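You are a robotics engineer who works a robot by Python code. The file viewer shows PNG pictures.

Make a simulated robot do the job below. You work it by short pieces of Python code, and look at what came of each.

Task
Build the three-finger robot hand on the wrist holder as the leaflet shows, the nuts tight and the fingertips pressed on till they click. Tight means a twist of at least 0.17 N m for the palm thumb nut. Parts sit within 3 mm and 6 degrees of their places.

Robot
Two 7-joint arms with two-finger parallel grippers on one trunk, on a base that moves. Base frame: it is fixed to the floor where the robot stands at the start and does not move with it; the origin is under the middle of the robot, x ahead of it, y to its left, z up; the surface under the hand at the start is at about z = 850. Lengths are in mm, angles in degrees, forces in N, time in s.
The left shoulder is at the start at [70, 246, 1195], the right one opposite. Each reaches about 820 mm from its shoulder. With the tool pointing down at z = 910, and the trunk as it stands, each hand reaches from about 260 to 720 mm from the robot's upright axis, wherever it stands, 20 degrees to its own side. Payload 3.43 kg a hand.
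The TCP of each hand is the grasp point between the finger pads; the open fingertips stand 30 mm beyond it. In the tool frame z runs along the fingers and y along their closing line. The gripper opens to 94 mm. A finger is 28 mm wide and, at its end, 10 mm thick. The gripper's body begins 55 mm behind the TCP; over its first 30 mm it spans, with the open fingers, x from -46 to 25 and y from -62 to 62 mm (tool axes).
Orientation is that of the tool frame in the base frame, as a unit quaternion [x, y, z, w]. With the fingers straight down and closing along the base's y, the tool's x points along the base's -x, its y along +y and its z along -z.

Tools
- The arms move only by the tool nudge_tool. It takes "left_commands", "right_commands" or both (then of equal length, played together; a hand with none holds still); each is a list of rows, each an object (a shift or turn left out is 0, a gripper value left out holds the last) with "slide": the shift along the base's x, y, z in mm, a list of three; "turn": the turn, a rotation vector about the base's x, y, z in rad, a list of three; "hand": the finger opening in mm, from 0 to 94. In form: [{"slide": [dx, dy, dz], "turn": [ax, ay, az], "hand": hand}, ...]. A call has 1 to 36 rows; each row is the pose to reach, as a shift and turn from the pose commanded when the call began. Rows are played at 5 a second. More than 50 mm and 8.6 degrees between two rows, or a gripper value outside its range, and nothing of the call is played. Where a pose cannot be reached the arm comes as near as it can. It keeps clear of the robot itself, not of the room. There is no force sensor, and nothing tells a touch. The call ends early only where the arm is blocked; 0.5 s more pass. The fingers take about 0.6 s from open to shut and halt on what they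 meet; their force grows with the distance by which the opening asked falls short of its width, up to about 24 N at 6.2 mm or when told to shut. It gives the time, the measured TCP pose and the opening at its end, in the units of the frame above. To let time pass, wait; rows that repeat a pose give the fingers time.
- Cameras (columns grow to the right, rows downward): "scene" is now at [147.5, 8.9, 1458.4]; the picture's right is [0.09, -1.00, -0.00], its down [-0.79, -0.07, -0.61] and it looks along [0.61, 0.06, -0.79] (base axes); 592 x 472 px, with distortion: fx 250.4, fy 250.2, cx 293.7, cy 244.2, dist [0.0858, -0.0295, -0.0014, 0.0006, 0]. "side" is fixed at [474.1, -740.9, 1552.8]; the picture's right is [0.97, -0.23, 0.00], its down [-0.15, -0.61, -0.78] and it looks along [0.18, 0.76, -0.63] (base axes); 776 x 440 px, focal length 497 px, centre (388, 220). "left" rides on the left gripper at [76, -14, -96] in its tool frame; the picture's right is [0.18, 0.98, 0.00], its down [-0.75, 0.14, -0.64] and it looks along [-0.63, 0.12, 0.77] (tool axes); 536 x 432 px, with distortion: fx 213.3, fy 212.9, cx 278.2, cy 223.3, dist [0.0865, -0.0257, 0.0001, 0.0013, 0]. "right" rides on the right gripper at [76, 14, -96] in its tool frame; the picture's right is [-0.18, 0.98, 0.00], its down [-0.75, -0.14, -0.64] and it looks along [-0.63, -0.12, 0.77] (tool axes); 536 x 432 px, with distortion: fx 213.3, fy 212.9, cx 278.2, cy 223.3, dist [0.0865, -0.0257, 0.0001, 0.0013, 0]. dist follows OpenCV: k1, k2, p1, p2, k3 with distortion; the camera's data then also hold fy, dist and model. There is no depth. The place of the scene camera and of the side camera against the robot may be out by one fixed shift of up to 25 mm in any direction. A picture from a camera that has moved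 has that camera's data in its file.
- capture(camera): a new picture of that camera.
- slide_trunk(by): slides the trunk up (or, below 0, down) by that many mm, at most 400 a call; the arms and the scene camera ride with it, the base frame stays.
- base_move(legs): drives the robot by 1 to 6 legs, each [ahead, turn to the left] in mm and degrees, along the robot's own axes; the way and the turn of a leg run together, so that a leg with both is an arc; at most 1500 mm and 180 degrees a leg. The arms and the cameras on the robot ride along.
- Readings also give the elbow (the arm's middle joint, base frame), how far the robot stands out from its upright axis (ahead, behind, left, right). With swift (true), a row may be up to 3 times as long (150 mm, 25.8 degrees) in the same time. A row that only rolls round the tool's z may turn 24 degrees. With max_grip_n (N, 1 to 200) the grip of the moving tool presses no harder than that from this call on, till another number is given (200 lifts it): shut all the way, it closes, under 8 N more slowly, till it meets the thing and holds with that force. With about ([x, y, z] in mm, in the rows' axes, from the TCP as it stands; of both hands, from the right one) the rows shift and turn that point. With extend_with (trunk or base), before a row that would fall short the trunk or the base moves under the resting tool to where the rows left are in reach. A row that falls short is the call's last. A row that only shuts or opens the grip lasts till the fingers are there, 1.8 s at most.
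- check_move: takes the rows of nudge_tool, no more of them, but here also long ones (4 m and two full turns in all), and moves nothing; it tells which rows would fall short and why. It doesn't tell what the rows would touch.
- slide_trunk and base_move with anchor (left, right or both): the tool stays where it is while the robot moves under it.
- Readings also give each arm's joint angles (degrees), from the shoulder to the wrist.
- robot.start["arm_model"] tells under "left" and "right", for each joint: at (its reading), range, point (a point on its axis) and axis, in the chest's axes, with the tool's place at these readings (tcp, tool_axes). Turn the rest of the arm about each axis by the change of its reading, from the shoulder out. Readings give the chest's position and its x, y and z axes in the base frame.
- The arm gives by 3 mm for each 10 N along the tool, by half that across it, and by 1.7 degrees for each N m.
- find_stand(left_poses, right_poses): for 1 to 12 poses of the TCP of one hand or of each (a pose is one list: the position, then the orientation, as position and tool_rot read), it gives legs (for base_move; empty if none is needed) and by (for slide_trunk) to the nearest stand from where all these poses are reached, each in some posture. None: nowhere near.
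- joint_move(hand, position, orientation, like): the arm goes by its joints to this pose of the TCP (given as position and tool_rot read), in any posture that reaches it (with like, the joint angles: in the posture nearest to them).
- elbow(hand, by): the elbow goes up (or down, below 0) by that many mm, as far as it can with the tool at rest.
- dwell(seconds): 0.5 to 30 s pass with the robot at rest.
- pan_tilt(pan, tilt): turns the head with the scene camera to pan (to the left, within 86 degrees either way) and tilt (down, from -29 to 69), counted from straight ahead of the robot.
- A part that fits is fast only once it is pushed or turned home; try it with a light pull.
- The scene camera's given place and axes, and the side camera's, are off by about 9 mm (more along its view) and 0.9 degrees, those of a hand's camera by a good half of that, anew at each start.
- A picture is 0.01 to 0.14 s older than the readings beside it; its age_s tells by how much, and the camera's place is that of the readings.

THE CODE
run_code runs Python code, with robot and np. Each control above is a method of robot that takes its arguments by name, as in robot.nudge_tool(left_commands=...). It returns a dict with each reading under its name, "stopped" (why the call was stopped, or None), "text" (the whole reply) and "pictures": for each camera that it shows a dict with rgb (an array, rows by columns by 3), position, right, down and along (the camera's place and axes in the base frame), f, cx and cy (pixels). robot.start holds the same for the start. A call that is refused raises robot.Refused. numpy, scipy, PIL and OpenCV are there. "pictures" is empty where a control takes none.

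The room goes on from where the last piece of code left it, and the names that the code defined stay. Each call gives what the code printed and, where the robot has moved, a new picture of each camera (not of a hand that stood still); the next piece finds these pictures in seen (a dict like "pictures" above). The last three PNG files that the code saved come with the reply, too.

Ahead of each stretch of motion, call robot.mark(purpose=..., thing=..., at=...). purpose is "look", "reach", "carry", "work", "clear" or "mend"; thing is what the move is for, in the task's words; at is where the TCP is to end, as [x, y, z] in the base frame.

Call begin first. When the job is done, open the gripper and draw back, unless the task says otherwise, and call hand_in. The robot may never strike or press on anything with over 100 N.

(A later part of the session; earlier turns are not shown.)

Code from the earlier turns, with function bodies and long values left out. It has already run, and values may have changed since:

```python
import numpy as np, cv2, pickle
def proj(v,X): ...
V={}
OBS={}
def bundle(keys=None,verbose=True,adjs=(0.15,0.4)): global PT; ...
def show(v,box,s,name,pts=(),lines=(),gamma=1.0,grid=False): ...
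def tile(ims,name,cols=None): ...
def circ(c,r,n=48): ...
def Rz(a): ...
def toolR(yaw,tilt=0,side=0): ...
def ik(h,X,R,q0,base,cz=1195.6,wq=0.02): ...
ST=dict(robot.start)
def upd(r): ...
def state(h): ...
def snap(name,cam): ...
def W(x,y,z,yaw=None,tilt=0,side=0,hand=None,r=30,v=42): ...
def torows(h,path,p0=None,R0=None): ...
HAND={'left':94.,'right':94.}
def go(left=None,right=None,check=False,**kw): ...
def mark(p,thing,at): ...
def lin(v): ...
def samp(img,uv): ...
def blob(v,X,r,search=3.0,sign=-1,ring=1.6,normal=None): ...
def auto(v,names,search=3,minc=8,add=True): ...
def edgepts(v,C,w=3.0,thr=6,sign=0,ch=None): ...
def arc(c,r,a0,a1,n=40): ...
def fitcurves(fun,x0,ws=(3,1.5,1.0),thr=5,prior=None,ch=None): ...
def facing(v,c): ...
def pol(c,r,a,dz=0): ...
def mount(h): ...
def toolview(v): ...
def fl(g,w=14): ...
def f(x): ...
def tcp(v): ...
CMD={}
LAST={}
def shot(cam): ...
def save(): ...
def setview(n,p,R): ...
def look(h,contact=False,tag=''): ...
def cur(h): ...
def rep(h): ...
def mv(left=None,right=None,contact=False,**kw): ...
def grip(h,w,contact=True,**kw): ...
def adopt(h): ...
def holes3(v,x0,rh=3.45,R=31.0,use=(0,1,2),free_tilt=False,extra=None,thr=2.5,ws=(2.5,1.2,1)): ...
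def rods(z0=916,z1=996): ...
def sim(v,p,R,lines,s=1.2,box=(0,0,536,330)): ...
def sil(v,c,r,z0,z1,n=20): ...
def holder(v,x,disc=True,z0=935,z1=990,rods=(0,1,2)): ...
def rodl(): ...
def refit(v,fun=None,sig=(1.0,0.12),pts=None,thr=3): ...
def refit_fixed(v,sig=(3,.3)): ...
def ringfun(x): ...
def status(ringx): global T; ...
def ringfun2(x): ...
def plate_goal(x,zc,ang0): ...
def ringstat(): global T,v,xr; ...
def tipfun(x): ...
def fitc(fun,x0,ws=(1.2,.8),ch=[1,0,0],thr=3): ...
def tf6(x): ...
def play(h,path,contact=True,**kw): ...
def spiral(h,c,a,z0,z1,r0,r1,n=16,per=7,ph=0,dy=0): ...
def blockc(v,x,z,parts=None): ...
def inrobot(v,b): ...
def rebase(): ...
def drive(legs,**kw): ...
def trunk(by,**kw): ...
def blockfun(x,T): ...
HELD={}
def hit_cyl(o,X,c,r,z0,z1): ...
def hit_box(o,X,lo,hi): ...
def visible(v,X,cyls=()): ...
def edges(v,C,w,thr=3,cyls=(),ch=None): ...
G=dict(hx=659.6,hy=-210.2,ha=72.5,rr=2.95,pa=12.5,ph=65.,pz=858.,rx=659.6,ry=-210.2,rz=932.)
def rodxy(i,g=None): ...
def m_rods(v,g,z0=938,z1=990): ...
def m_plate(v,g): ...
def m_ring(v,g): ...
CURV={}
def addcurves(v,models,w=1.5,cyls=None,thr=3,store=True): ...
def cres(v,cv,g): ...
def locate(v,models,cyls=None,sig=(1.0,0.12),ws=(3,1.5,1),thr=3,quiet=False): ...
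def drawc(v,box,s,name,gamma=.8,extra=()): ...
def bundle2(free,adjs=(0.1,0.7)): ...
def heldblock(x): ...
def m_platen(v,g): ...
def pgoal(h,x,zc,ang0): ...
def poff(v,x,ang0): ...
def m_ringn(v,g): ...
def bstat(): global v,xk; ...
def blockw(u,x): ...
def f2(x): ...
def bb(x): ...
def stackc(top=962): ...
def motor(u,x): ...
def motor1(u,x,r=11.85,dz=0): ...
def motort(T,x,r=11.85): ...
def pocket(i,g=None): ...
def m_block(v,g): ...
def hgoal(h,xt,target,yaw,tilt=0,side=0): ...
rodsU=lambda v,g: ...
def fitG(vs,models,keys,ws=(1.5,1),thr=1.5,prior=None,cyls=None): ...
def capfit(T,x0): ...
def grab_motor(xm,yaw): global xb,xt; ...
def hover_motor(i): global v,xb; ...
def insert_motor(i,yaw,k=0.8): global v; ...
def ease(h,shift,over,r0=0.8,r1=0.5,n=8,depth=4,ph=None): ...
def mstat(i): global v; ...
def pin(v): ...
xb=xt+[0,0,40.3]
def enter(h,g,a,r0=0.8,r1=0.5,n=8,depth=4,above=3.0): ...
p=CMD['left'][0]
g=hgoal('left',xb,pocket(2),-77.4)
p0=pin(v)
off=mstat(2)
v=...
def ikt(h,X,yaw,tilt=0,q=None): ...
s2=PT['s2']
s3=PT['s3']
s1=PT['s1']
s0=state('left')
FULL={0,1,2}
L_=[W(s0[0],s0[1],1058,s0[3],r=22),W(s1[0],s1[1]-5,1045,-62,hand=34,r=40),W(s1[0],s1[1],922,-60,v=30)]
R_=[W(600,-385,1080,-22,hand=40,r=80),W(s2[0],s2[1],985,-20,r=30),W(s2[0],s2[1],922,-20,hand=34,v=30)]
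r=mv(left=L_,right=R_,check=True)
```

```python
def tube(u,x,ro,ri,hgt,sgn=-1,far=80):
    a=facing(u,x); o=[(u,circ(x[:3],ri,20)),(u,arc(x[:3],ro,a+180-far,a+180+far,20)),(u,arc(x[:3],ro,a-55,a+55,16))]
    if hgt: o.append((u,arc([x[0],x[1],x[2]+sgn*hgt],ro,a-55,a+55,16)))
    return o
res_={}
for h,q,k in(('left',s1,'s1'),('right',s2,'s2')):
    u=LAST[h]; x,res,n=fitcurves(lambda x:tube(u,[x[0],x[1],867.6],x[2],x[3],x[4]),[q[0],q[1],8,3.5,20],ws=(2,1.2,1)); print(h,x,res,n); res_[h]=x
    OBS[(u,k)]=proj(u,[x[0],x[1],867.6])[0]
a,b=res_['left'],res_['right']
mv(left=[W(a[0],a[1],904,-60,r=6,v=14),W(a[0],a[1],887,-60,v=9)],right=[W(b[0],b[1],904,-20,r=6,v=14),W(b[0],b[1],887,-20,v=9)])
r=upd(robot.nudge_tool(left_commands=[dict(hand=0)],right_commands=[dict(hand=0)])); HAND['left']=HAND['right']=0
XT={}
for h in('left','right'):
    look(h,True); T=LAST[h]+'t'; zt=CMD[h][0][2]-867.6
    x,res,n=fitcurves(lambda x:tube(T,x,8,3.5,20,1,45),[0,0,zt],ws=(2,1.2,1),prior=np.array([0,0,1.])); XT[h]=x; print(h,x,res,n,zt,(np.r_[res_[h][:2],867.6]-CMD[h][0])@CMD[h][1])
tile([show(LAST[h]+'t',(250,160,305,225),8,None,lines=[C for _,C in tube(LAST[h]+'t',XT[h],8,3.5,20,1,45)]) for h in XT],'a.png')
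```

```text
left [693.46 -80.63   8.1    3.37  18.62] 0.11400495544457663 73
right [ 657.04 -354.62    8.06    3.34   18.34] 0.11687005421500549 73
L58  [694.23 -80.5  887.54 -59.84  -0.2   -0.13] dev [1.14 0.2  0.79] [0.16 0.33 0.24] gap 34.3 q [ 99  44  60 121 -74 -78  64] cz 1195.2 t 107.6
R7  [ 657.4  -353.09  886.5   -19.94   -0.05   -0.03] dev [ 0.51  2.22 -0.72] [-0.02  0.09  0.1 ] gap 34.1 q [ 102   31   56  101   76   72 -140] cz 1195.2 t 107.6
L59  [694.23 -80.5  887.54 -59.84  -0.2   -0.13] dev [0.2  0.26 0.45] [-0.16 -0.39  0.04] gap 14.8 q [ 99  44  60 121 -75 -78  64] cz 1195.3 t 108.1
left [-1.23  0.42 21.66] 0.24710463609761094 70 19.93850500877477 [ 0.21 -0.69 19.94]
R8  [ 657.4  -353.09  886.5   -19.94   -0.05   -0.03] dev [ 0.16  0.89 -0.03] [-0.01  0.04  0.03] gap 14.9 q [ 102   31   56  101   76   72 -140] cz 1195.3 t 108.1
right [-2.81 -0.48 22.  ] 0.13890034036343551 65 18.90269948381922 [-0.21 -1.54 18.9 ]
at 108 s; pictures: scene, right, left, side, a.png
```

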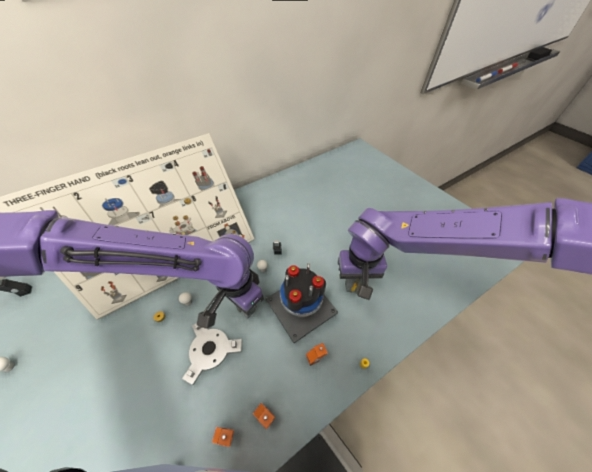

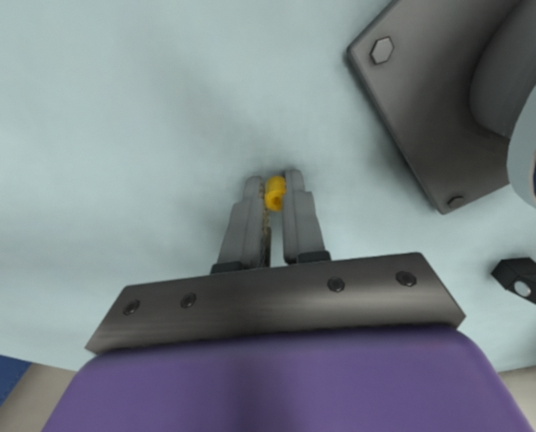

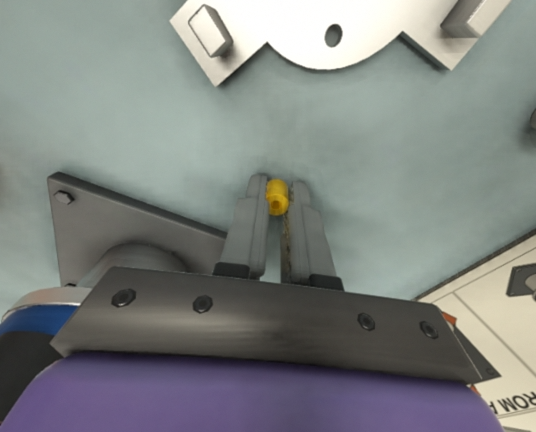

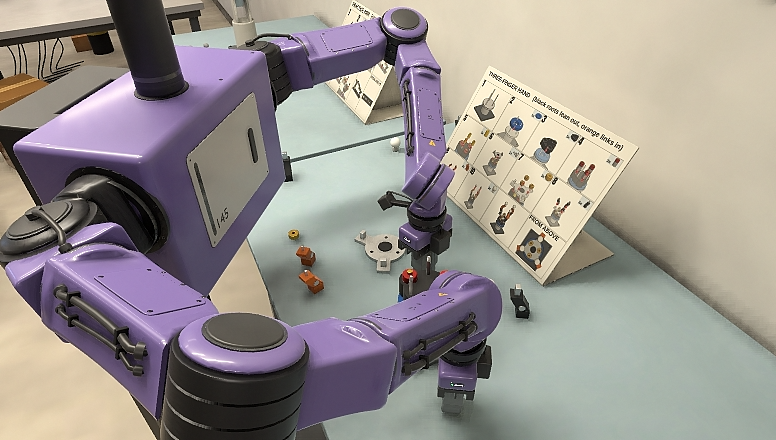

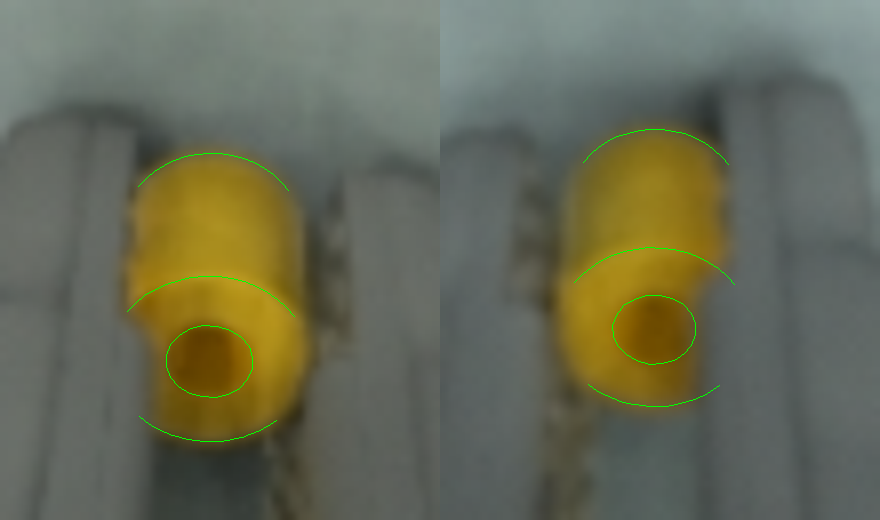

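```python
def m_tips(v,g):
    return [arc([*rodxy(i,g)[:2],g['tz']],2.95,a+110,a+250,10) for i in range(3) for a in [facing(v,rodxy(i))]]
MOT={}
def m_caps(v,g):
    return [arc([g['m%dx'%i],g['m%dy'%i],g['mz']],11.85,a+105,a+255,18) for i in MOT.get(v,(0,1,2)) for a in [facing(v,pocket(i))]]
G.update(tz=998.8,mz=972.)
for i in range(3): G['m%dx'%i],G['m%dy'%i]=pocket(i)[:2]
def stackm(ms=(0,1,2)): return stackc()+[(pocket(j),11,962,971) for j in ms]+[(pocket(j),4.5,971,978) for j in ms]
blk=lambda ms:(lambda v,g:[C for k,C in enumerate(m_block0(v,g)) if not(k<3 and k in ms)])
def m_block0(v,g):
    global FULL
    F=FULL; FULL=set(); o=m_block(v,g); FULL=F; return o
HELD['L48']=HELD['L45']; HELD['L55']=HELD['L53']; HELD['L40']=HELD['L38']
VS={'L38':(),'L39':(),'L45':(1,),'L47':(1,),'L48':(1,),'L53':(0,1),'L54':(0,1),'L55':(0,1)}
for k in ['L29','L30','L31','L32','L33','L35','L46','R5']:
    CURV.pop(k,None)
    for q in [q for q in OBS if q[0]==k]: del OBS[q]
for u in('L53','L54'): auto(u,['s3'],2)
auto('L55',['s3'],3); auto('L45',['p1','p3'],2); auto('L57',['p2'],3); auto('L58',['p2'],3)
for u in('L48','L55'): locate(u,[m_plate,m_platen,rodsU],cyls=stackm(VS[u]),ws=(2.5,1.2,1),thr=1.5,quiet=True)
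HELD['R7']=[];HELD['L57']=[]
for w in(1.5,1.0):
    for u,ms in VS.items():
        MOT[u]=ms; addcurves(u,[m_plate,m_platen,rodsU,m_tips,m_caps,blk(ms+(() if u<'L4' and 0 else ()))],w,stackm(ms),1.5)
    for u in('R6','R7','L57','L58'): addcurves(u,[m_plate,m_platen],2.5 if w>1 else 1.2,stackm(),2)
    bundle2(['hx','hy','ha','rr','pa','ph','pz','ph2','pz2','rx','ry','rz','bx','by','ba','bz','tz','mz','m0x','m0y','m1x','m1y']) 
for u in list(VS)+['R6','R7','L57','L58']: print(u,np.degrees(V[u]['adj'][:3]),V[u]['adj'][3:])
save()
```

```text
L53 {'s3': ([-0.1, -0.2], 59)}
L54 {'s3': ([-0.4, -0.3], 60)}
L55 {'s3': ([-0.5, -0.1], 64)}
L45 {'p1': ([-0.2, -0.1], 69), 'p3': ([-0.2, -0.1], 54)}
L57 {'p2': ([0.3, -1.4], 122)}
L58 {'p2': ([0.4, -1.2], 125)}
scene [0.18 0.24 0.99] [ 6.24  4.56 18.76] sd [0.1  0.08 0.07] [0.78 1.13 0.76]
side [ 0.4  -0.4   0.34] [-0.7   7.03  4.82] sd [0.06 0.05 0.06] [0.89 1.18 0.94]
left [ 0.43 -0.13 -0.28] [ 2.11 -2.06  3.08] sd [0.04 0.04 0.05] [0.14 0.18 0.55]
right [-0.27  0.28 -0.17] [ 0.67  0.43 -1.73] sd [0.07 0.07 0.06] [0.24 0.25 0.59]
{'hx': (np.float64(659.64), 0.28), 'hy': (np.float64(-210.05), 0.21), 'ha': (np.float64(72.47), 0.06), 'rr': (np.float64(2.95), 0.01), 'pa': (np.float64(12.51), 0.06), 'ph': (np.float64(65.51), 0.08), 'pz': (np.float64(855.56), 0.59), 'ph2': (np.float64(65.41), 0.08), 'pz2': (np.float64(850.01), 0.63), 'rx': (np.float64(659.46), 0.29), 'ry': (np.float64(-209.76), 0.22), 'rz': (np.float64(931.79), 0.53), 'bx': (np.float64(659.61), 0.28), 'by': (np.float64(-210.32), 0.22), 'ba': (np.float64(72.71), 0.1), 'bz': (np.float64(962.0), 0.53), 'tz': (np.float64(998.68), 0.52), 'mz': (np.float64(973.84), 0.54), 'm0x': (np.float64(635.68), 0.35), 'm0y': (np.float64(-185.54), 0.24), 'm1x': (np.float64(649.27), 0.29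), 'm1y': (np.float64(-242.67), 0.22)} [13.36  1.49]
point rms 0.134 {'L0': 0.12, 'L1': 0.1, 'L6': 0.09, 'L22': 0.13, 'L23': 0.12, 'L28': 0.12, 'R3': 0.19, 'R4': 0.15, 'S7': 0.16, 'D4': 0.18, 'S1': 0.18, 'L21': 0.13, 'L38': 0.21, 'L39': 0.19, 'L45': 0.18, 'L47': 0.14, 'L53': 0.16, 'L54': 0.17, 'L48': 0.16, 'L55': 0.14, 'R6': 0.25, 'R7': 0.1, 'L57': 0.11, 'L58': 0.09}
scene [0.19 0.24 0.99] [ 6.24  4.6  18.79] sd [0.1  0.08 0.07] [0.78 1.13 0.76]
side [ 0.39 -0.39  0.33] [-0.76  6.97  4.88] sd [0.06 0.05 0.06] [0.89 1.18 0.94]
left [ 0.42 -0.14 -0.28] [ 2.13 -2.08  3.11] sd [0.04 0.04 0.05] [0.14 0.18 0.55]
right [-0.3   0.29 -0.18] [ 0.63  0.34 -1.69] sd [0.07 0.07 0.06] [0.24 0.26 0.59]
{'hx': (np.float64(659.67), 0.28), 'hy': (np.float64(-210.06), 0.21), 'ha': (np.float64(72.47), 0.06), 'rr': (np.float64(2.96), 0.01), 'pa': (np.float64(12.51), 0.06), 'ph': (np.float64(65.49), 0.08), 'pz': (np.float64(855.6), 0.59), 'ph2': (np.float64(65.38), 0.08), 'pz2': (np.float64(849.97), 0.63), 'rx': (np.float64(659.49), 0.28), 'ry': (np.float64(-209.77), 0.22), 'rz': (np.float64(931.8), 0.53), 'bx': (np.float64(659.65), 0.28), 'by': (np.float64(-210.33), 0.22), 'ba': (np.float64(72.71), 0.1), 'bz': (np.float64(961.99), 0.52), 'tz': (np.float64(998.61), 0.52), 'mz': (np.float64(974.05), 0.53), 'm0x': (np.float64(635.86), 0.28), 'm0y': (np.float64(-185.56), 0.22), 'm1x': (np.float64(649.34), 0.29), 'm1y': (np.float64(-242.49), 0.22)} [13.36  1.47]
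point rms 0.134 {'L0': 0.12, 'L1': 0.09, 'L6': 0.08, 'L22': 0.13, 'L23': 0.11, 'L28': 0.12, 'R3': 0.19, 'R4': 0.15, 'S7': 0.16, 'D4': 0.18, 'S1': 0.18, 'L21': 0.14, 'L38': 0.23, 'L39': 0.15, 'L45': 0.14, 'L47': 0.14, 'L53': 0.13, 'L54': 0.15, 'L48': 0.17, 'L55': 0.14, 'R6': 0.1, 'R7': 0.1, 'L57': 0.11, 'L58': 0.12}
L38 [0.02 0.03 0.08] [-0.9  -0.54  0.4 ]
L39 [-0.08  0.04  0.08] [-0.33 -0.25 -0.37]
L45 [ 0.04  0.02 -0.01] [-0.17 -1.06 -0.16]
L47 [ 0.02 -0.03 -0.09] [ 0.05  0.37 -0.42]
L48 [-0.   -0.01 -0.14] [ 0.34 -0.35 -0.06]
L53 [ 0.13  0.01 -0.02] [-0.04 -0.06 -0.35]
L54 [ 0.05 -0.05 -0.01] [ 0.01 -0.11  0.49]
L55 [ 0.1   0.03 -0.02] [ 0.38 -0.37  0.11]
R6 [0.09 0.07 0.04] [ 0.08 -0.16  0.22]
R7 [-0.02  0.02  0.08] [-0.29 -0.05 -0.27]
L57 [ 0. -0.  0.] [ 0.17 -0.18 -0.7 ]
L58 [ 0.01 -0.03  0.23] [ 0.05 -0.2   0.05]
at 108 s; pictures: none, as the robot has not moved
```

```python
for a,b in(('L40','L41'),('L48','L49'),('L55','L56')): print(a,b,pin(a),pin(b),proj(a+'t',[0,0,13])[0]-proj(a+'t',[0,0,14])[0])
dv=shot('side')
tile([show('L55',(150,95,310,250),4,None,lines=[circ([*pocket(i)[:2],z],11.85) for i in(0,1) for z in(972,)],gamma=.7),show('L56',(150,95,310,250),4,None,gamma=.7)],'a.png')
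```

```text
L40 L41 [275.62 211.89] [276.76 210.28] [-0.03  0.96]
L48 L49 [276.42 213.39] [276.47 209.43] [-0.03  0.96]
L55 L56 [275.38 211.85] [276.88 208.53] [-0.03  0.96]
at 108 s; pictures: a.png
```

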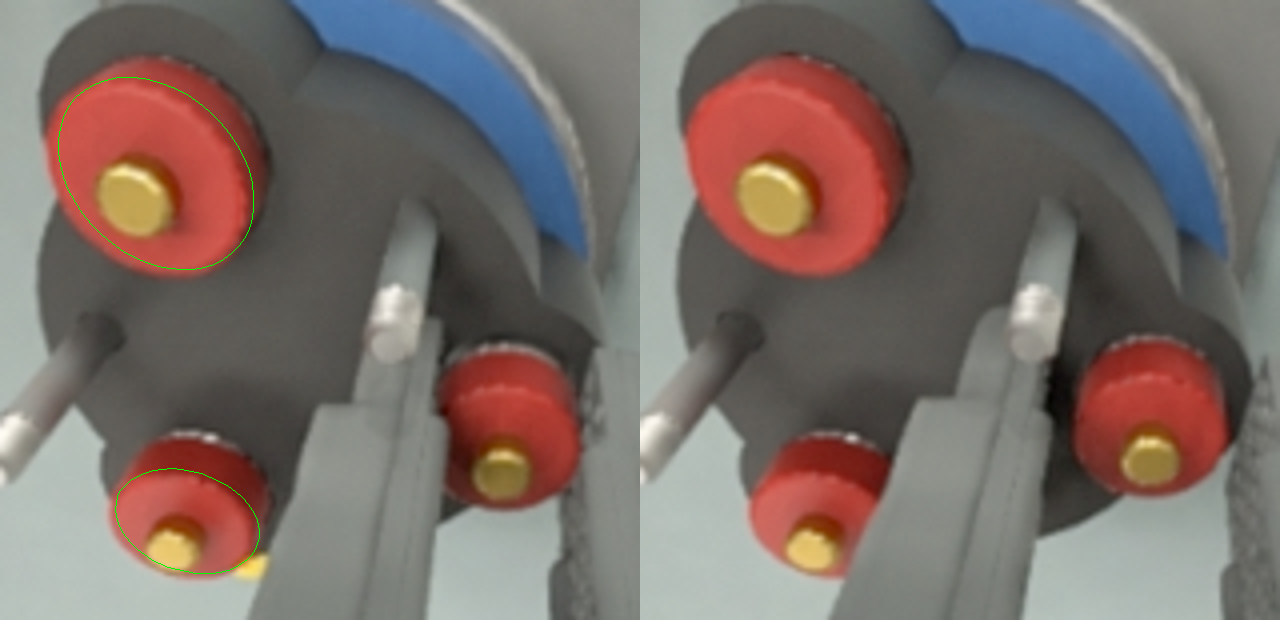

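```python
def m_caps(v,g):
    return [arc([g['m%dx'%i],g['m%dy'%i],g['mz']],g['mr'],a+105,a+255,18) for i in MOT.get(v,(0,1,2)) for a in [facing(v,pocket(i))]]
G.update(mr=12.4,mz=972.5)
for u,ms in VS.items(): addcurves(u,[m_plate,m_platen,rodsU,m_tips,m_caps,blk(ms)],1.2,stackm(ms),1.5)
fitG(['L45','L47','L48','L53','L54','L55'],[m_caps],['mr','mz','m0x','m0y','m1x','m1y'],cyls=stackm(),ws=(1.2,1))
G['m2x'],G['m2y']=pocket(2)[:2]; MOT['L56']=(2,); V['L56']['adj']=V['L55']['adj'].copy(); V['L56']['R'],V['L56']['t']=V['L55']['R'],V['L55']['t']
fitG(['L56'],[m_caps],['m2x','m2y'],cyls=stackm())
HC=np.array([G['hx'],G['hy'],919.]); HA=G['ha']
def spacer_tool(h,zt):
    T=LAST[h]+'t'; x,res,n=fitcurves(lambda x:tube(T,[x[0],x[1],zt],8.05,3.35,x[2],1,45),[0,0,18.5],ws=(2,1.2,1)); print(h,'spacer',x,zt,res,n); return np.array([x[0],x[1],zt])
XT['left']=spacer_tool('left',20.2); XT['right']=spacer_tool('right',19.3)
ZROD=991.5; HS=18.7
def stackloc(v,extra=(),models=None,ws=(3.5,2,1.2,1),sig=(1.5,.12)):
    locate(v,models or [m_plate,m_platen,rodsU,m_tips,m_caps,blk((0,1,2))],cyls=stackm()+list(extra),ws=ws,thr=1.5,sig=sig)
h='left'; xb=XT[h]+[0,0,HS]; g=hgoal(h,xb,[*rodxy(0)[:2],1004],-60)
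mark('carry','yellow spacer',[g[0],g[1],1004])
mv(left=[W(694,-82,1062,-60,r=45),W(g[0],g[1],1066,-60,r=22),W(*g,-60,v=16)])
v=LAST[h]; HELD[v]=[(XT[h][:2],9.5,XT[h][2]-1,XT[h][2]+20)]
stackloc(v); p,R=tcp(v); print('off',p+R@xb-[*rodxy(0)[:2],ZROD]); spacer_tool(h,XT[h][2])
drawc(v,(170,90,370,280),4,'a.png',gamma=.6);
```

```text
{'mr': 12.09, 'mz': 973.66, 'm0x': 635.84, 'm0y': -185.49, 'm1x': 649.31, 'm1y': -242.5} 0.14 138
{'m2x': 692.97, 'm2y': -203.29} 0.15 17
left spacer [-0.08  0.2  19.08] 20.2 0.14783158666110038 63
right spacer [-0.85 -0.05 18.59] 19.3 0.13881147193275226 61
L60  [ 669.42 -180.82 1044.21  -60.11    0.14    0.15] dev [ 0.72 -0.34  1.51] [-0.05 -0.23 -0.12] gap 14.8 q [116  27  71 111 -44 -91  70] cz 1198.7 t 110.5
L60 adj [ 0.11  0.02 -0.02] [ 0.3  -0.05  0.15] n 160 res 0.13 tcp [ 669.66 -180.71 1044.23] [-60.13   0.04   0.19]
off [ 0.99 -0.14 13.83]
left spacer [-0.01  0.27 19.74] 20.2 0.24492151412313862 66
at 111 s; pictures: scene, left, side, a.png
```

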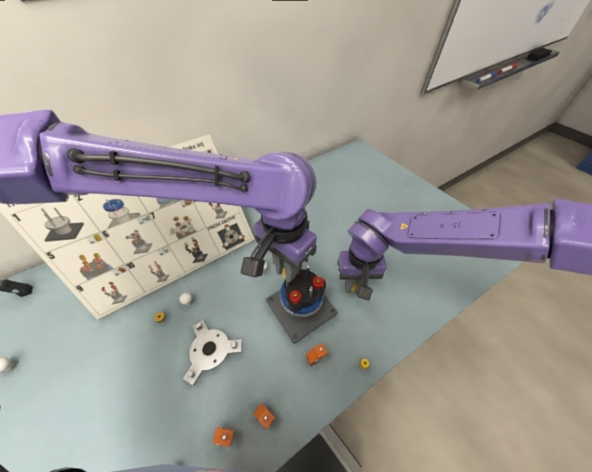

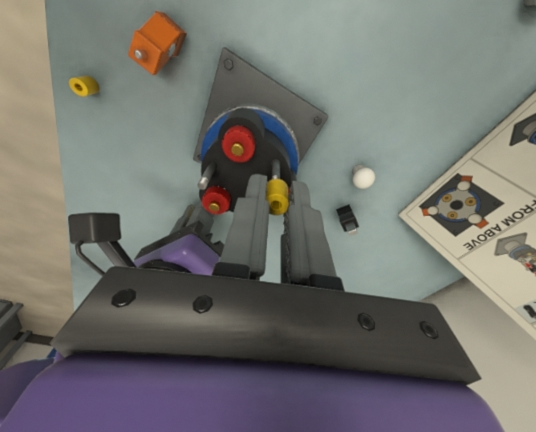

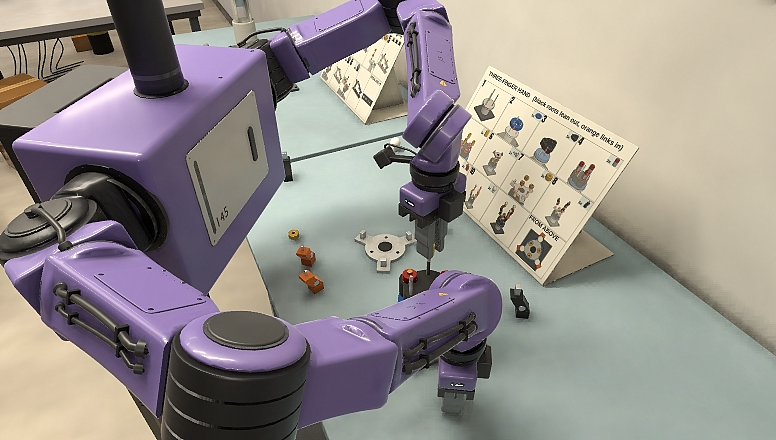

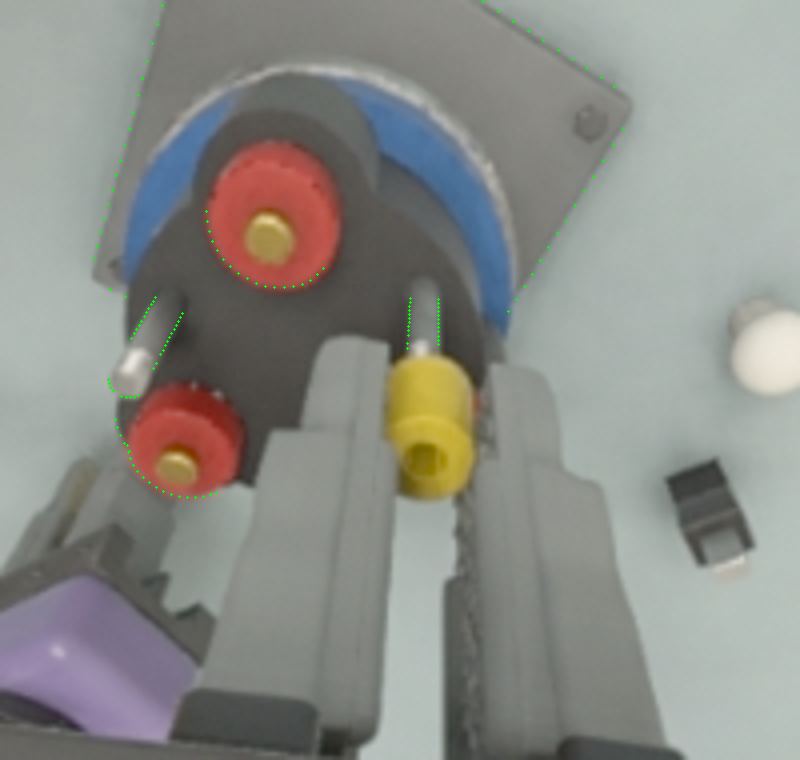

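```python
def put_spacer(h,i,yaw,k=.9):
    global v
    adopt(h); xb=XT[h]+[0,0,HS]; p=CMD[h][0]; g=hgoal(h,xb,[*rodxy(i)[:2],ZROD],yaw); g[:2]=p[:2]+k*(g[:2]-p[:2]); v0=LAST[h]
    enter(h,g,[yaw,0,0],depth=4.5)
    return spacer_check(h,i,yaw,v0)
def spacer_check(h,i,yaw,v0):
    global v
    xb=XT[h]+[0,0,HS]; v=LAST[h]; HELD[v]=HELD[v0]; stackloc(v,extra=[(rodxy(j),9,962,983) for j in DONE],ws=(2.5,1.2,1)); p,R=tcp(v); off=p+R@xb-[*rodxy(i)[:2],ZROD]; print('off',off)
    x=spacer_tool(h,XT[h][2])
    if off[2]<-3 and np.abs(x-XT[h]).max()<1:
        s0=state(h); d=-0.4*off[:2]
        mv(**{h:[W(s0[0]+d[0],s0[1]+d[1],s0[2]-5,yaw,r=2,v=5),W(s0[0]+d[0],s0[1]+d[1],1005,yaw,v=7)]},contact=True); v=LAST[h]; return True
    return False
DONE=[]; XT['left'][1]=0.15
print(put_spacer('left',0,-60))
```

```text
adopted [ 669.66 -180.71 1044.23  -60.13    0.04    0.19]
L61  [ 668.92 -180.52 1025.9   -60.     -0.      0.  ] dev [-0.06  1.    4.62] [-0.43  0.03 -0.06] gap 14.8 q [114  27  70 112 -47 -88  69] cz 1198.4 t 113.3
L61 adj [-0.04  0.1  -0.04] [ 0.26 -0.54 -0.59] n 152 res 0.14 tcp [ 668.9  -180.16 1029.87] [-60.1    0.34  -0.34]
off [-0.02  0.03 -0.53]
left spacer [ 0.05  0.22 19.75] 20.2 0.1541477186622813 61
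False
at 113 s; pictures: scene, left, side
```

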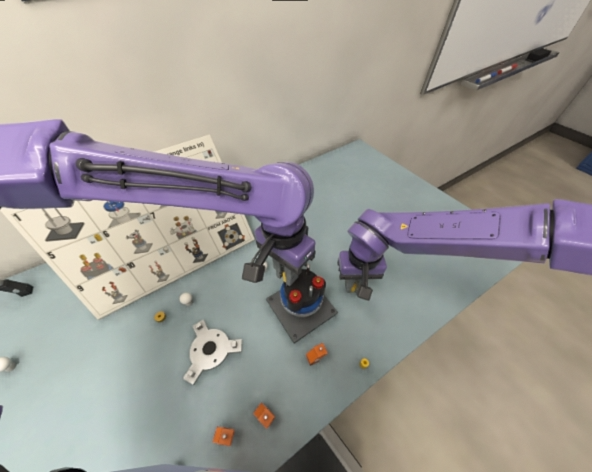

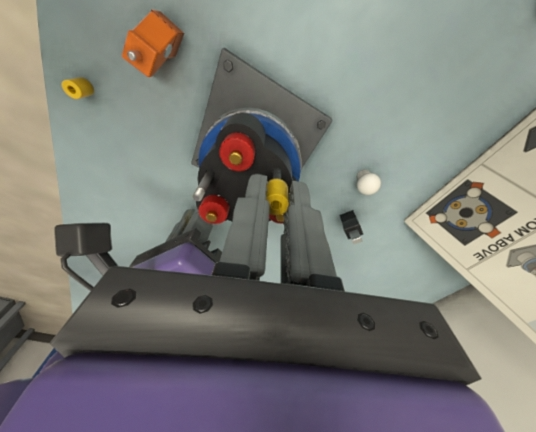

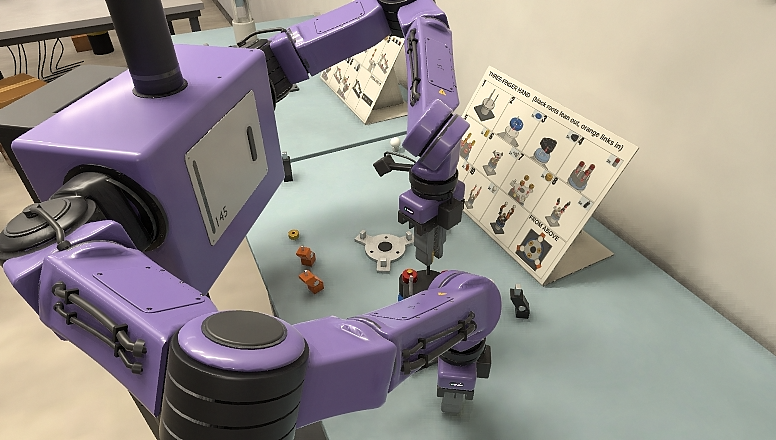

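```python
HS=20.; XT['left']=np.array([0.55,0.2,19.2]); ZROD=990.7
v0=LAST['left']
ease('left',[.3,-.55],4.0,r0=.9,r1=.6,n=9)
print(spacer_check('left',0,-60,v0))
```

```text
L62  [ 669.22 -181.07 1025.9   -60.     -0.      0.  ] dev [-0.74  0.54 -1.36] [-0.49  0.11 -0.22] gap 14.8 q [114  27  70 112 -48 -88  69] cz 1199.2 t 116.3
L62 adj [0.05 0.06 0.02] [0.48 0.16 0.64] n 135 res 0.12 tcp [ 668.89 -180.27 1025.08] [-60.19   0.3   -0.37]
off [-0.33  0.5  -4.83]
left spacer [ 0.69  0.09 19.42] 19.2 0.15810159324988554 64
L63  [ 669.35 -181.27 1005.    -60.     -0.      0.  ] dev [-0.61  0.76 -0.08] [-0.37  0.32 -0.22] gap 14.8 q [111  27  69 112 -51 -86  69] cz 1197.1 t 117.5
True
at 117 s; pictures: scene, left, side
```

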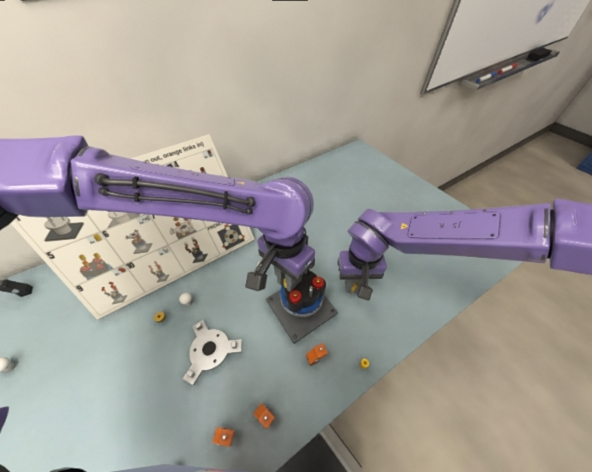

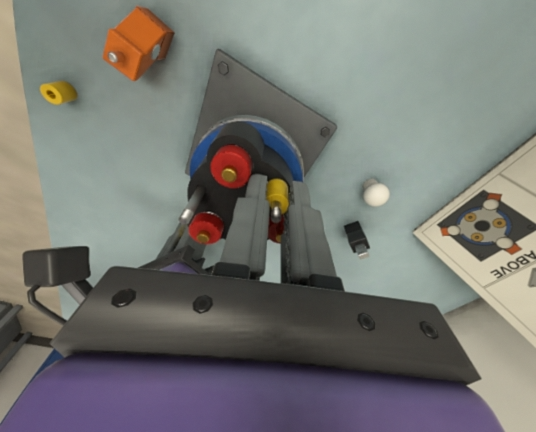

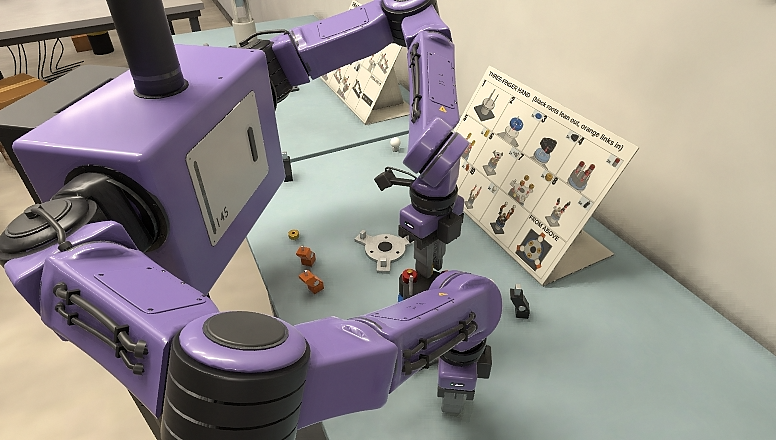

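```python
cp=(PT['p1']+PT['p2']+PT['p3'])/3; print(cp,[np.degrees(np.arctan2(*(PT[k]-cp)[1::-1])).round(2) for k in('p1','p2','p3')])
def seg(a,b,n=8): return np.linspace(a,b,n)
def palm_arms(x,z):
    o=[]
    for i in range(3):
        Rm=Rz(x[2]+60+120*i); c=np.array([x[0],x[1],z])
        o+=[seg([46,s*x[4],0],[x[5]-3,s*x[4],0])@Rm.T+c for s in(1,-1)]+[seg([x[5],-x[4]+3,0],[x[5],x[4]-3,0])@Rm.T+c]
        o.append(arc(c,x[3],x[2]+120*i-35,x[2]+120*i+35,14))
    return o
xp,res,n=fitcurves(lambda x:[('L23',C) for C in palm_arms(x,cp[2])],[cp[0],cp[1],72.9,42,13,73],ws=(2.5,1.2,1)); print(xp,res,n)
tile([show('L23',(245,40,375,165),6,None,lines=palm_arms(xp,cp[2])),show('L59',(160,0,500,95),2.3,None)],'a.png')
gp=pol(cp,-8,-47.1)
for path in ([W(669,-181,1058,-60,r=22),W(650,-40,1030,-50,hand=94,r=60),W(gp[0],gp[1],915,-47.1),W(gp[0],gp[1],880,-47.1),W(gp[0],gp[1],905,-47.1),W(660,-60,1040,-47.1)],):
    mv(left=path,check=True)
```

```text
[640.46  17.67 856.12] [np.float64(-166.45), np.float64(-46.46), np.float64(73.61)]
[640.62  17.73  73.6   42.14  13.1   70.14] 0.10850826582982129 114
16 rows; left hand would fall short: row 9 (row 9: joint 4 at its end (1 is at the shoulder); short by 30.0 mm and 1.0 degrees; another posture of the arm reaches the last pose; with extend_with the robot looks for a place from which the rows are in reach)
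at 117 s; pictures: scene, side, a.png
```

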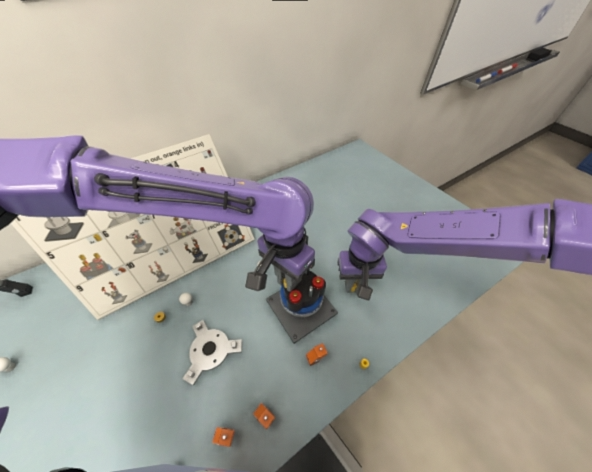

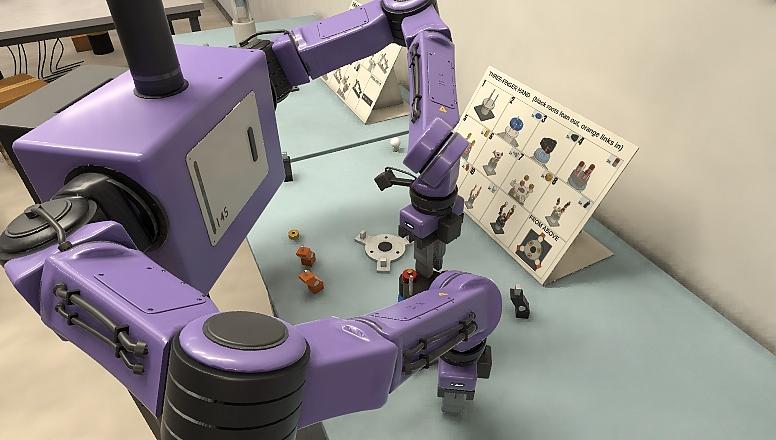

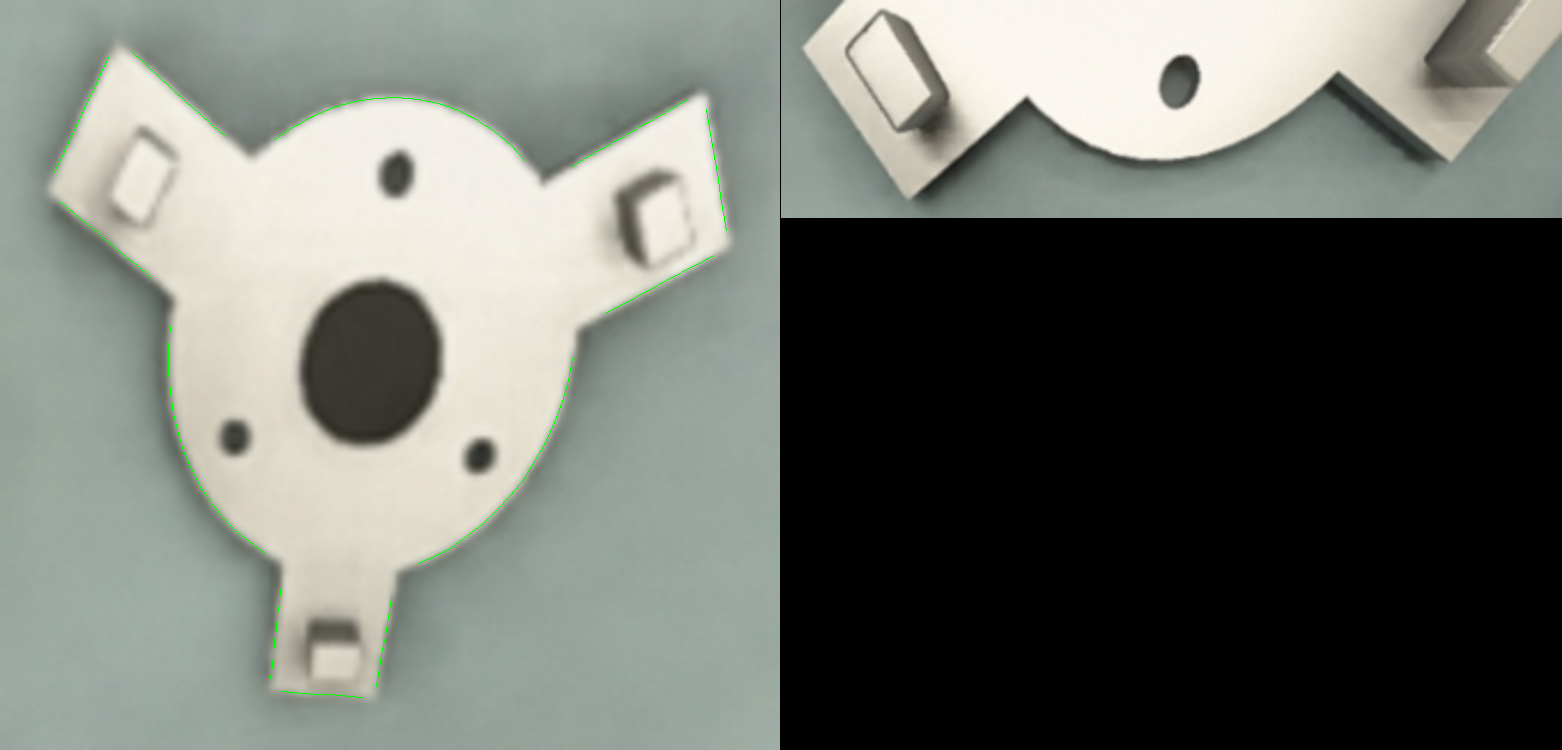

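```python
for yaw,d in((-46.4,-8),(13.6,8),(-106.4,8),(73.6,-8)):
    gp=pol(cp,d,yaw); print(yaw,gp.round(),'L',[ikt('left',[gp[0],gp[1],z],yaw) for z in(880,915)],'R',[ikt('right',[gp[0],gp[1],z],yaw) for z in(880,915,1000)])
gp=pol(cp,8,13.6)
mv(left=[W(669,-181,1058,-60,r=22),W(690,-60,1020,-20,hand=94,r=60),W(680,0,930,10,r=30),W(gp[0],gp[1],903,13.6,r=5),W(gp[0],gp[1],880,13.6)],check=True);
```

```text
-46.4 [635.  23. 856.] L [([102, 66, 49, 142, -89, -80, 80], 0), ([87, 71, 71, 142, -79, -94, 80], 12)] R [([82, -21, 75, 78, 58, 91, -85], 0), ([89, -21, 75, 80, 65, 90, -85], 0), ([107, -21, 78, 83, 82, 90, -86], 0)]
13.6 [648.  20. 856.] L [([106, 64, 45, 139, -87, -77, 138], 0), ([111, 67, 48, 142, -79, -83, 137], 2)] R [([81, -21, 75, 75, 57, 92, -148], 0), ([88, -21, 76, 77, 64, 91, -147], 0), ([108, -21, 77, 80, 84, 89, -148], 0)]
-106.4 [638.  10. 856.] L [([101, 63, 51, 140, -88, -80, 21], 0), ([98, 67, 61, 142, -79, -89, 22], 4)] R [([85, -19, 73, 79, 62, 88, -25], 0), ([90, -19, 75, 82, 66, 89, -25], 0), ([104, -18, 80, 84, 77, 92, -27], 0)]
73.6 [638.  10. 856.] L [([142, -7, 9, 140, -5, -1, 116], 0), ([150, -4, 10, 142, -7, -9, 122], 4)] R [([108, -21, 59, 99, 78, 55, -170], 73), ([114, -21, 62, 101, 83, 55, -170], 76), ([125, -18, 69, 105, 90, 57, -170], 94)]
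15 rows; every row is in reach
at 117 s; pictures: scene, side
```

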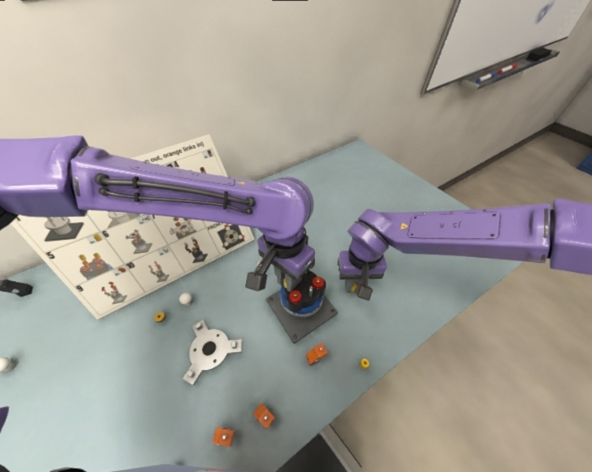

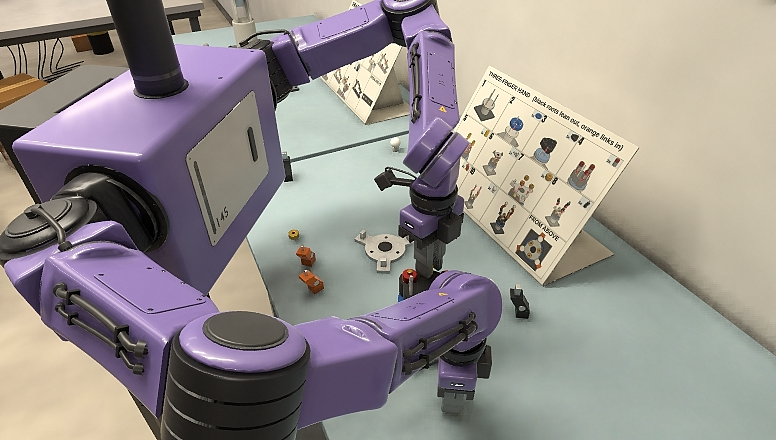

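```python
s0=state('left'); mark('clear','yellow spacer',[s0[0],s0[1],1058]); grip('left',23); DONE=[0]
h='right'; XT[h]=spacer_tool(h,18.6); xb=XT[h]+[0,0,HS]; g=hgoal(h,xb,[*rodxy(2)[:2],1004],-20)
mark('carry','yellow spacer',[g[0],g[1],1005])
L_=[W(s0[0],s0[1],1055,-60,r=20),W(690,-60,1020,-20,hand=80,r=60),W(678,2,932,11,hand=94,r=25),W(gp[0],gp[1],904,13.6,v=20)]
R_=[W(658,-352,1062,-20,r=50,v=25),W(g[0],g[1],1066,-20,r=22,v=25),W(*g,-20,v=16)]
r=mv(left=L_,right=R_,check=True)
if 'every row' in r['text']:
    mv(left=L_,right=R_)
    v=LAST[h]; HELD[v]=[(XT[h][:2],9.5,XT[h][2]-1,XT[h][2]+21)]
    stackloc(v,extra=[(rodxy(0),9,962,983)]); p,R=tcp(v); print('off',p+R@xb-[*rodxy(2)[:2],ZROD]); spacer_tool(h,XT[h][2])
    drawc(v,(190,90,390,280),4,'a.png',gamma=.6)
```

```text
L64  [ 669.35 -181.27 1005.    -60.     -0.      0.  ] dev [-0.54  0.83  0.13] [-0.23 -0.18  0.02] gap 21.7 q [112  26  68 112 -51 -86  70] cz 1197.2 t 118.3
right spacer [-0.37  0.1  18.44] 18.6 0.1383990799950126 63
15 rows; every row is in reach
L65  [648.77  19.48 903.05  13.67   0.19  -0.3 ] dev [ 0.61 -0.07 -1.08] [-0.28 -0.29  0.07] gap 94.2 q [119  62  37 142 -83 -74 137] cz 1197.1 t 121.8
R9  [ 680.19 -232.35 1043.27  -19.95   -0.07   -0.03] dev [-0.03  0.63  0.77] [-0.    0.09  0.06] gap 14.9 q [ 116   17   68   99   88   88 -138] cz 1197.1 t 121.8
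R9 adj [ 0.08  0.13 -0.03] [0.5  0.64 0.82] n 174 res 0.2 tcp [ 680.46 -231.59 1043.88] [-19.97  -0.22   0.01]
off [ 0.1   1.35 14.57]
right spacer [-0.38 -0.13 18.35] 18.6 0.13838481202723651 68
at 122 s; pictures: scene, right, left, side, a.png
```

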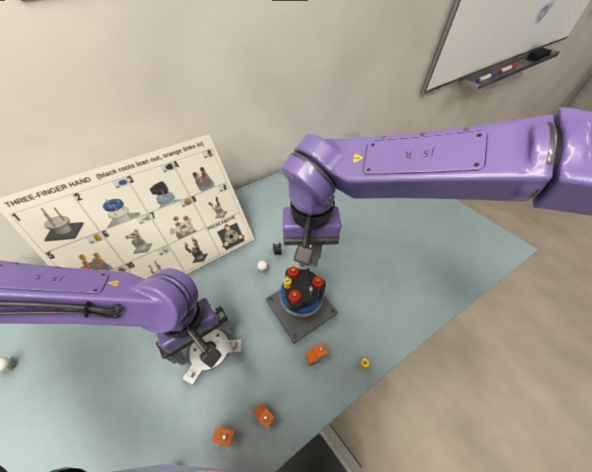

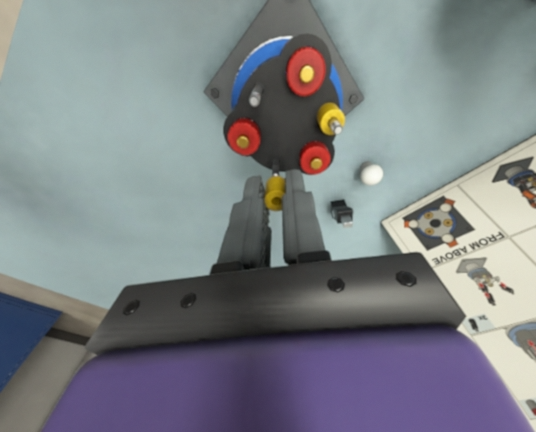

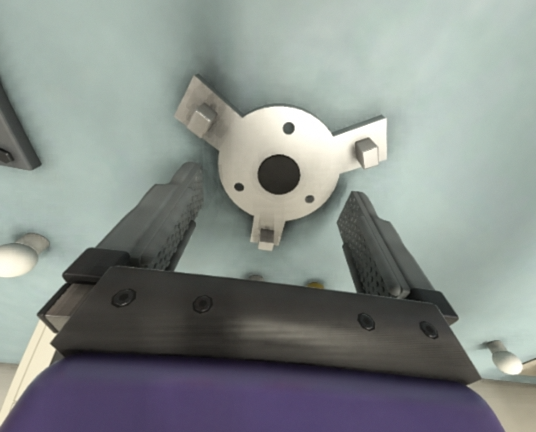

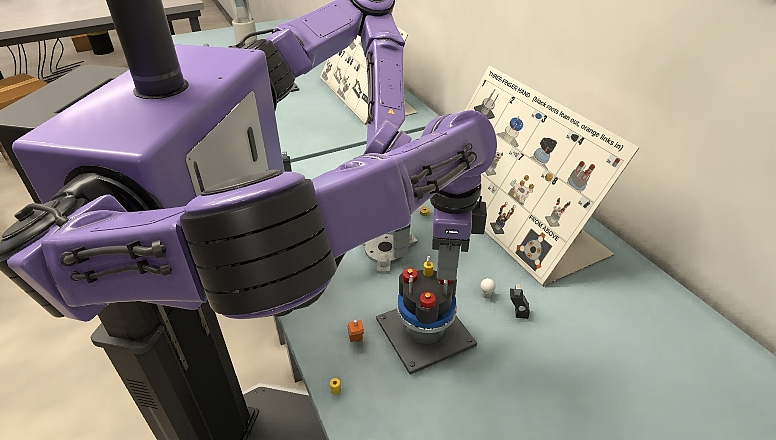

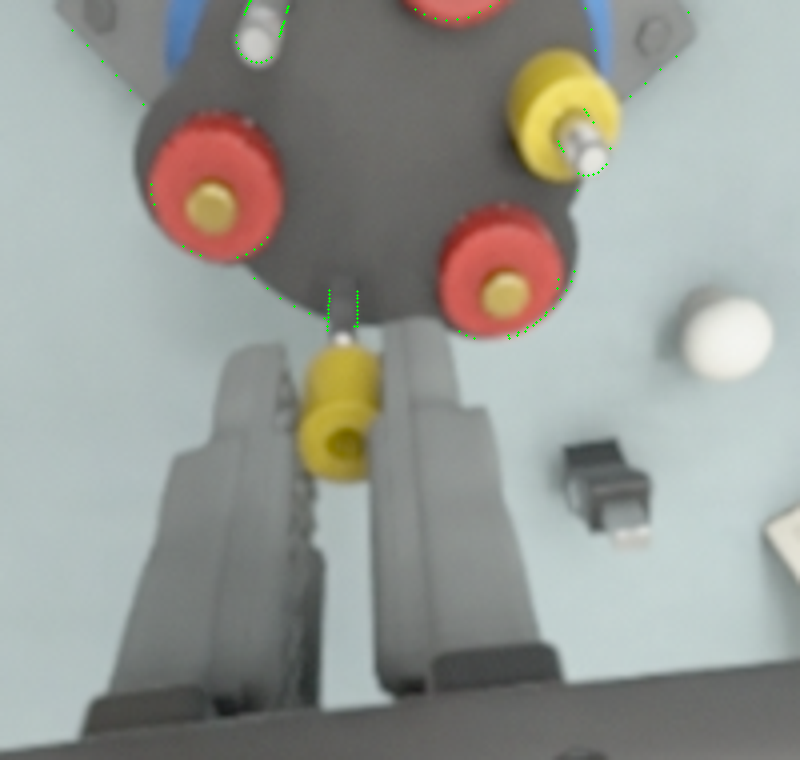

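```python
XT['right']=np.array([-.4,0,18.6])
print(put_spacer('right',2,-20))
```

```text
adopted [ 680.46 -231.59 1043.88  -19.97   -0.22    0.01]
R10  [ 680.24 -232.67 1024.8   -20.     -0.      0.  ] dev [-0.51 -0.04  1.41] [-0.11 -0.41  0.11] gap 14.9 q [ 114   17   68  100   86   86 -136] cz 1197.1 t 124.6
R10 adj [ 0.04  0.17 -0.19] [ 0.67 -0.21 -0.21] n 143 res 0.23 tcp [ 679.99 -233.07 1025.78] [-20.08   0.25   0.02]
off [-0.06 -0.34 -3.52]
right spacer [-0.37 -0.09 19.22] 18.6 0.1467229139646784 67
R11  [ 680.27 -232.53 1005.    -20.     -0.      0.  ] dev [-0.2  -0.4  -0.55] [-0.13 -0.43  0.11] gap 14.9 q [ 112   17   66  100   85   84 -134] cz 1197.1 t 125.9
True
at 126 s; pictures: scene, right, side
```

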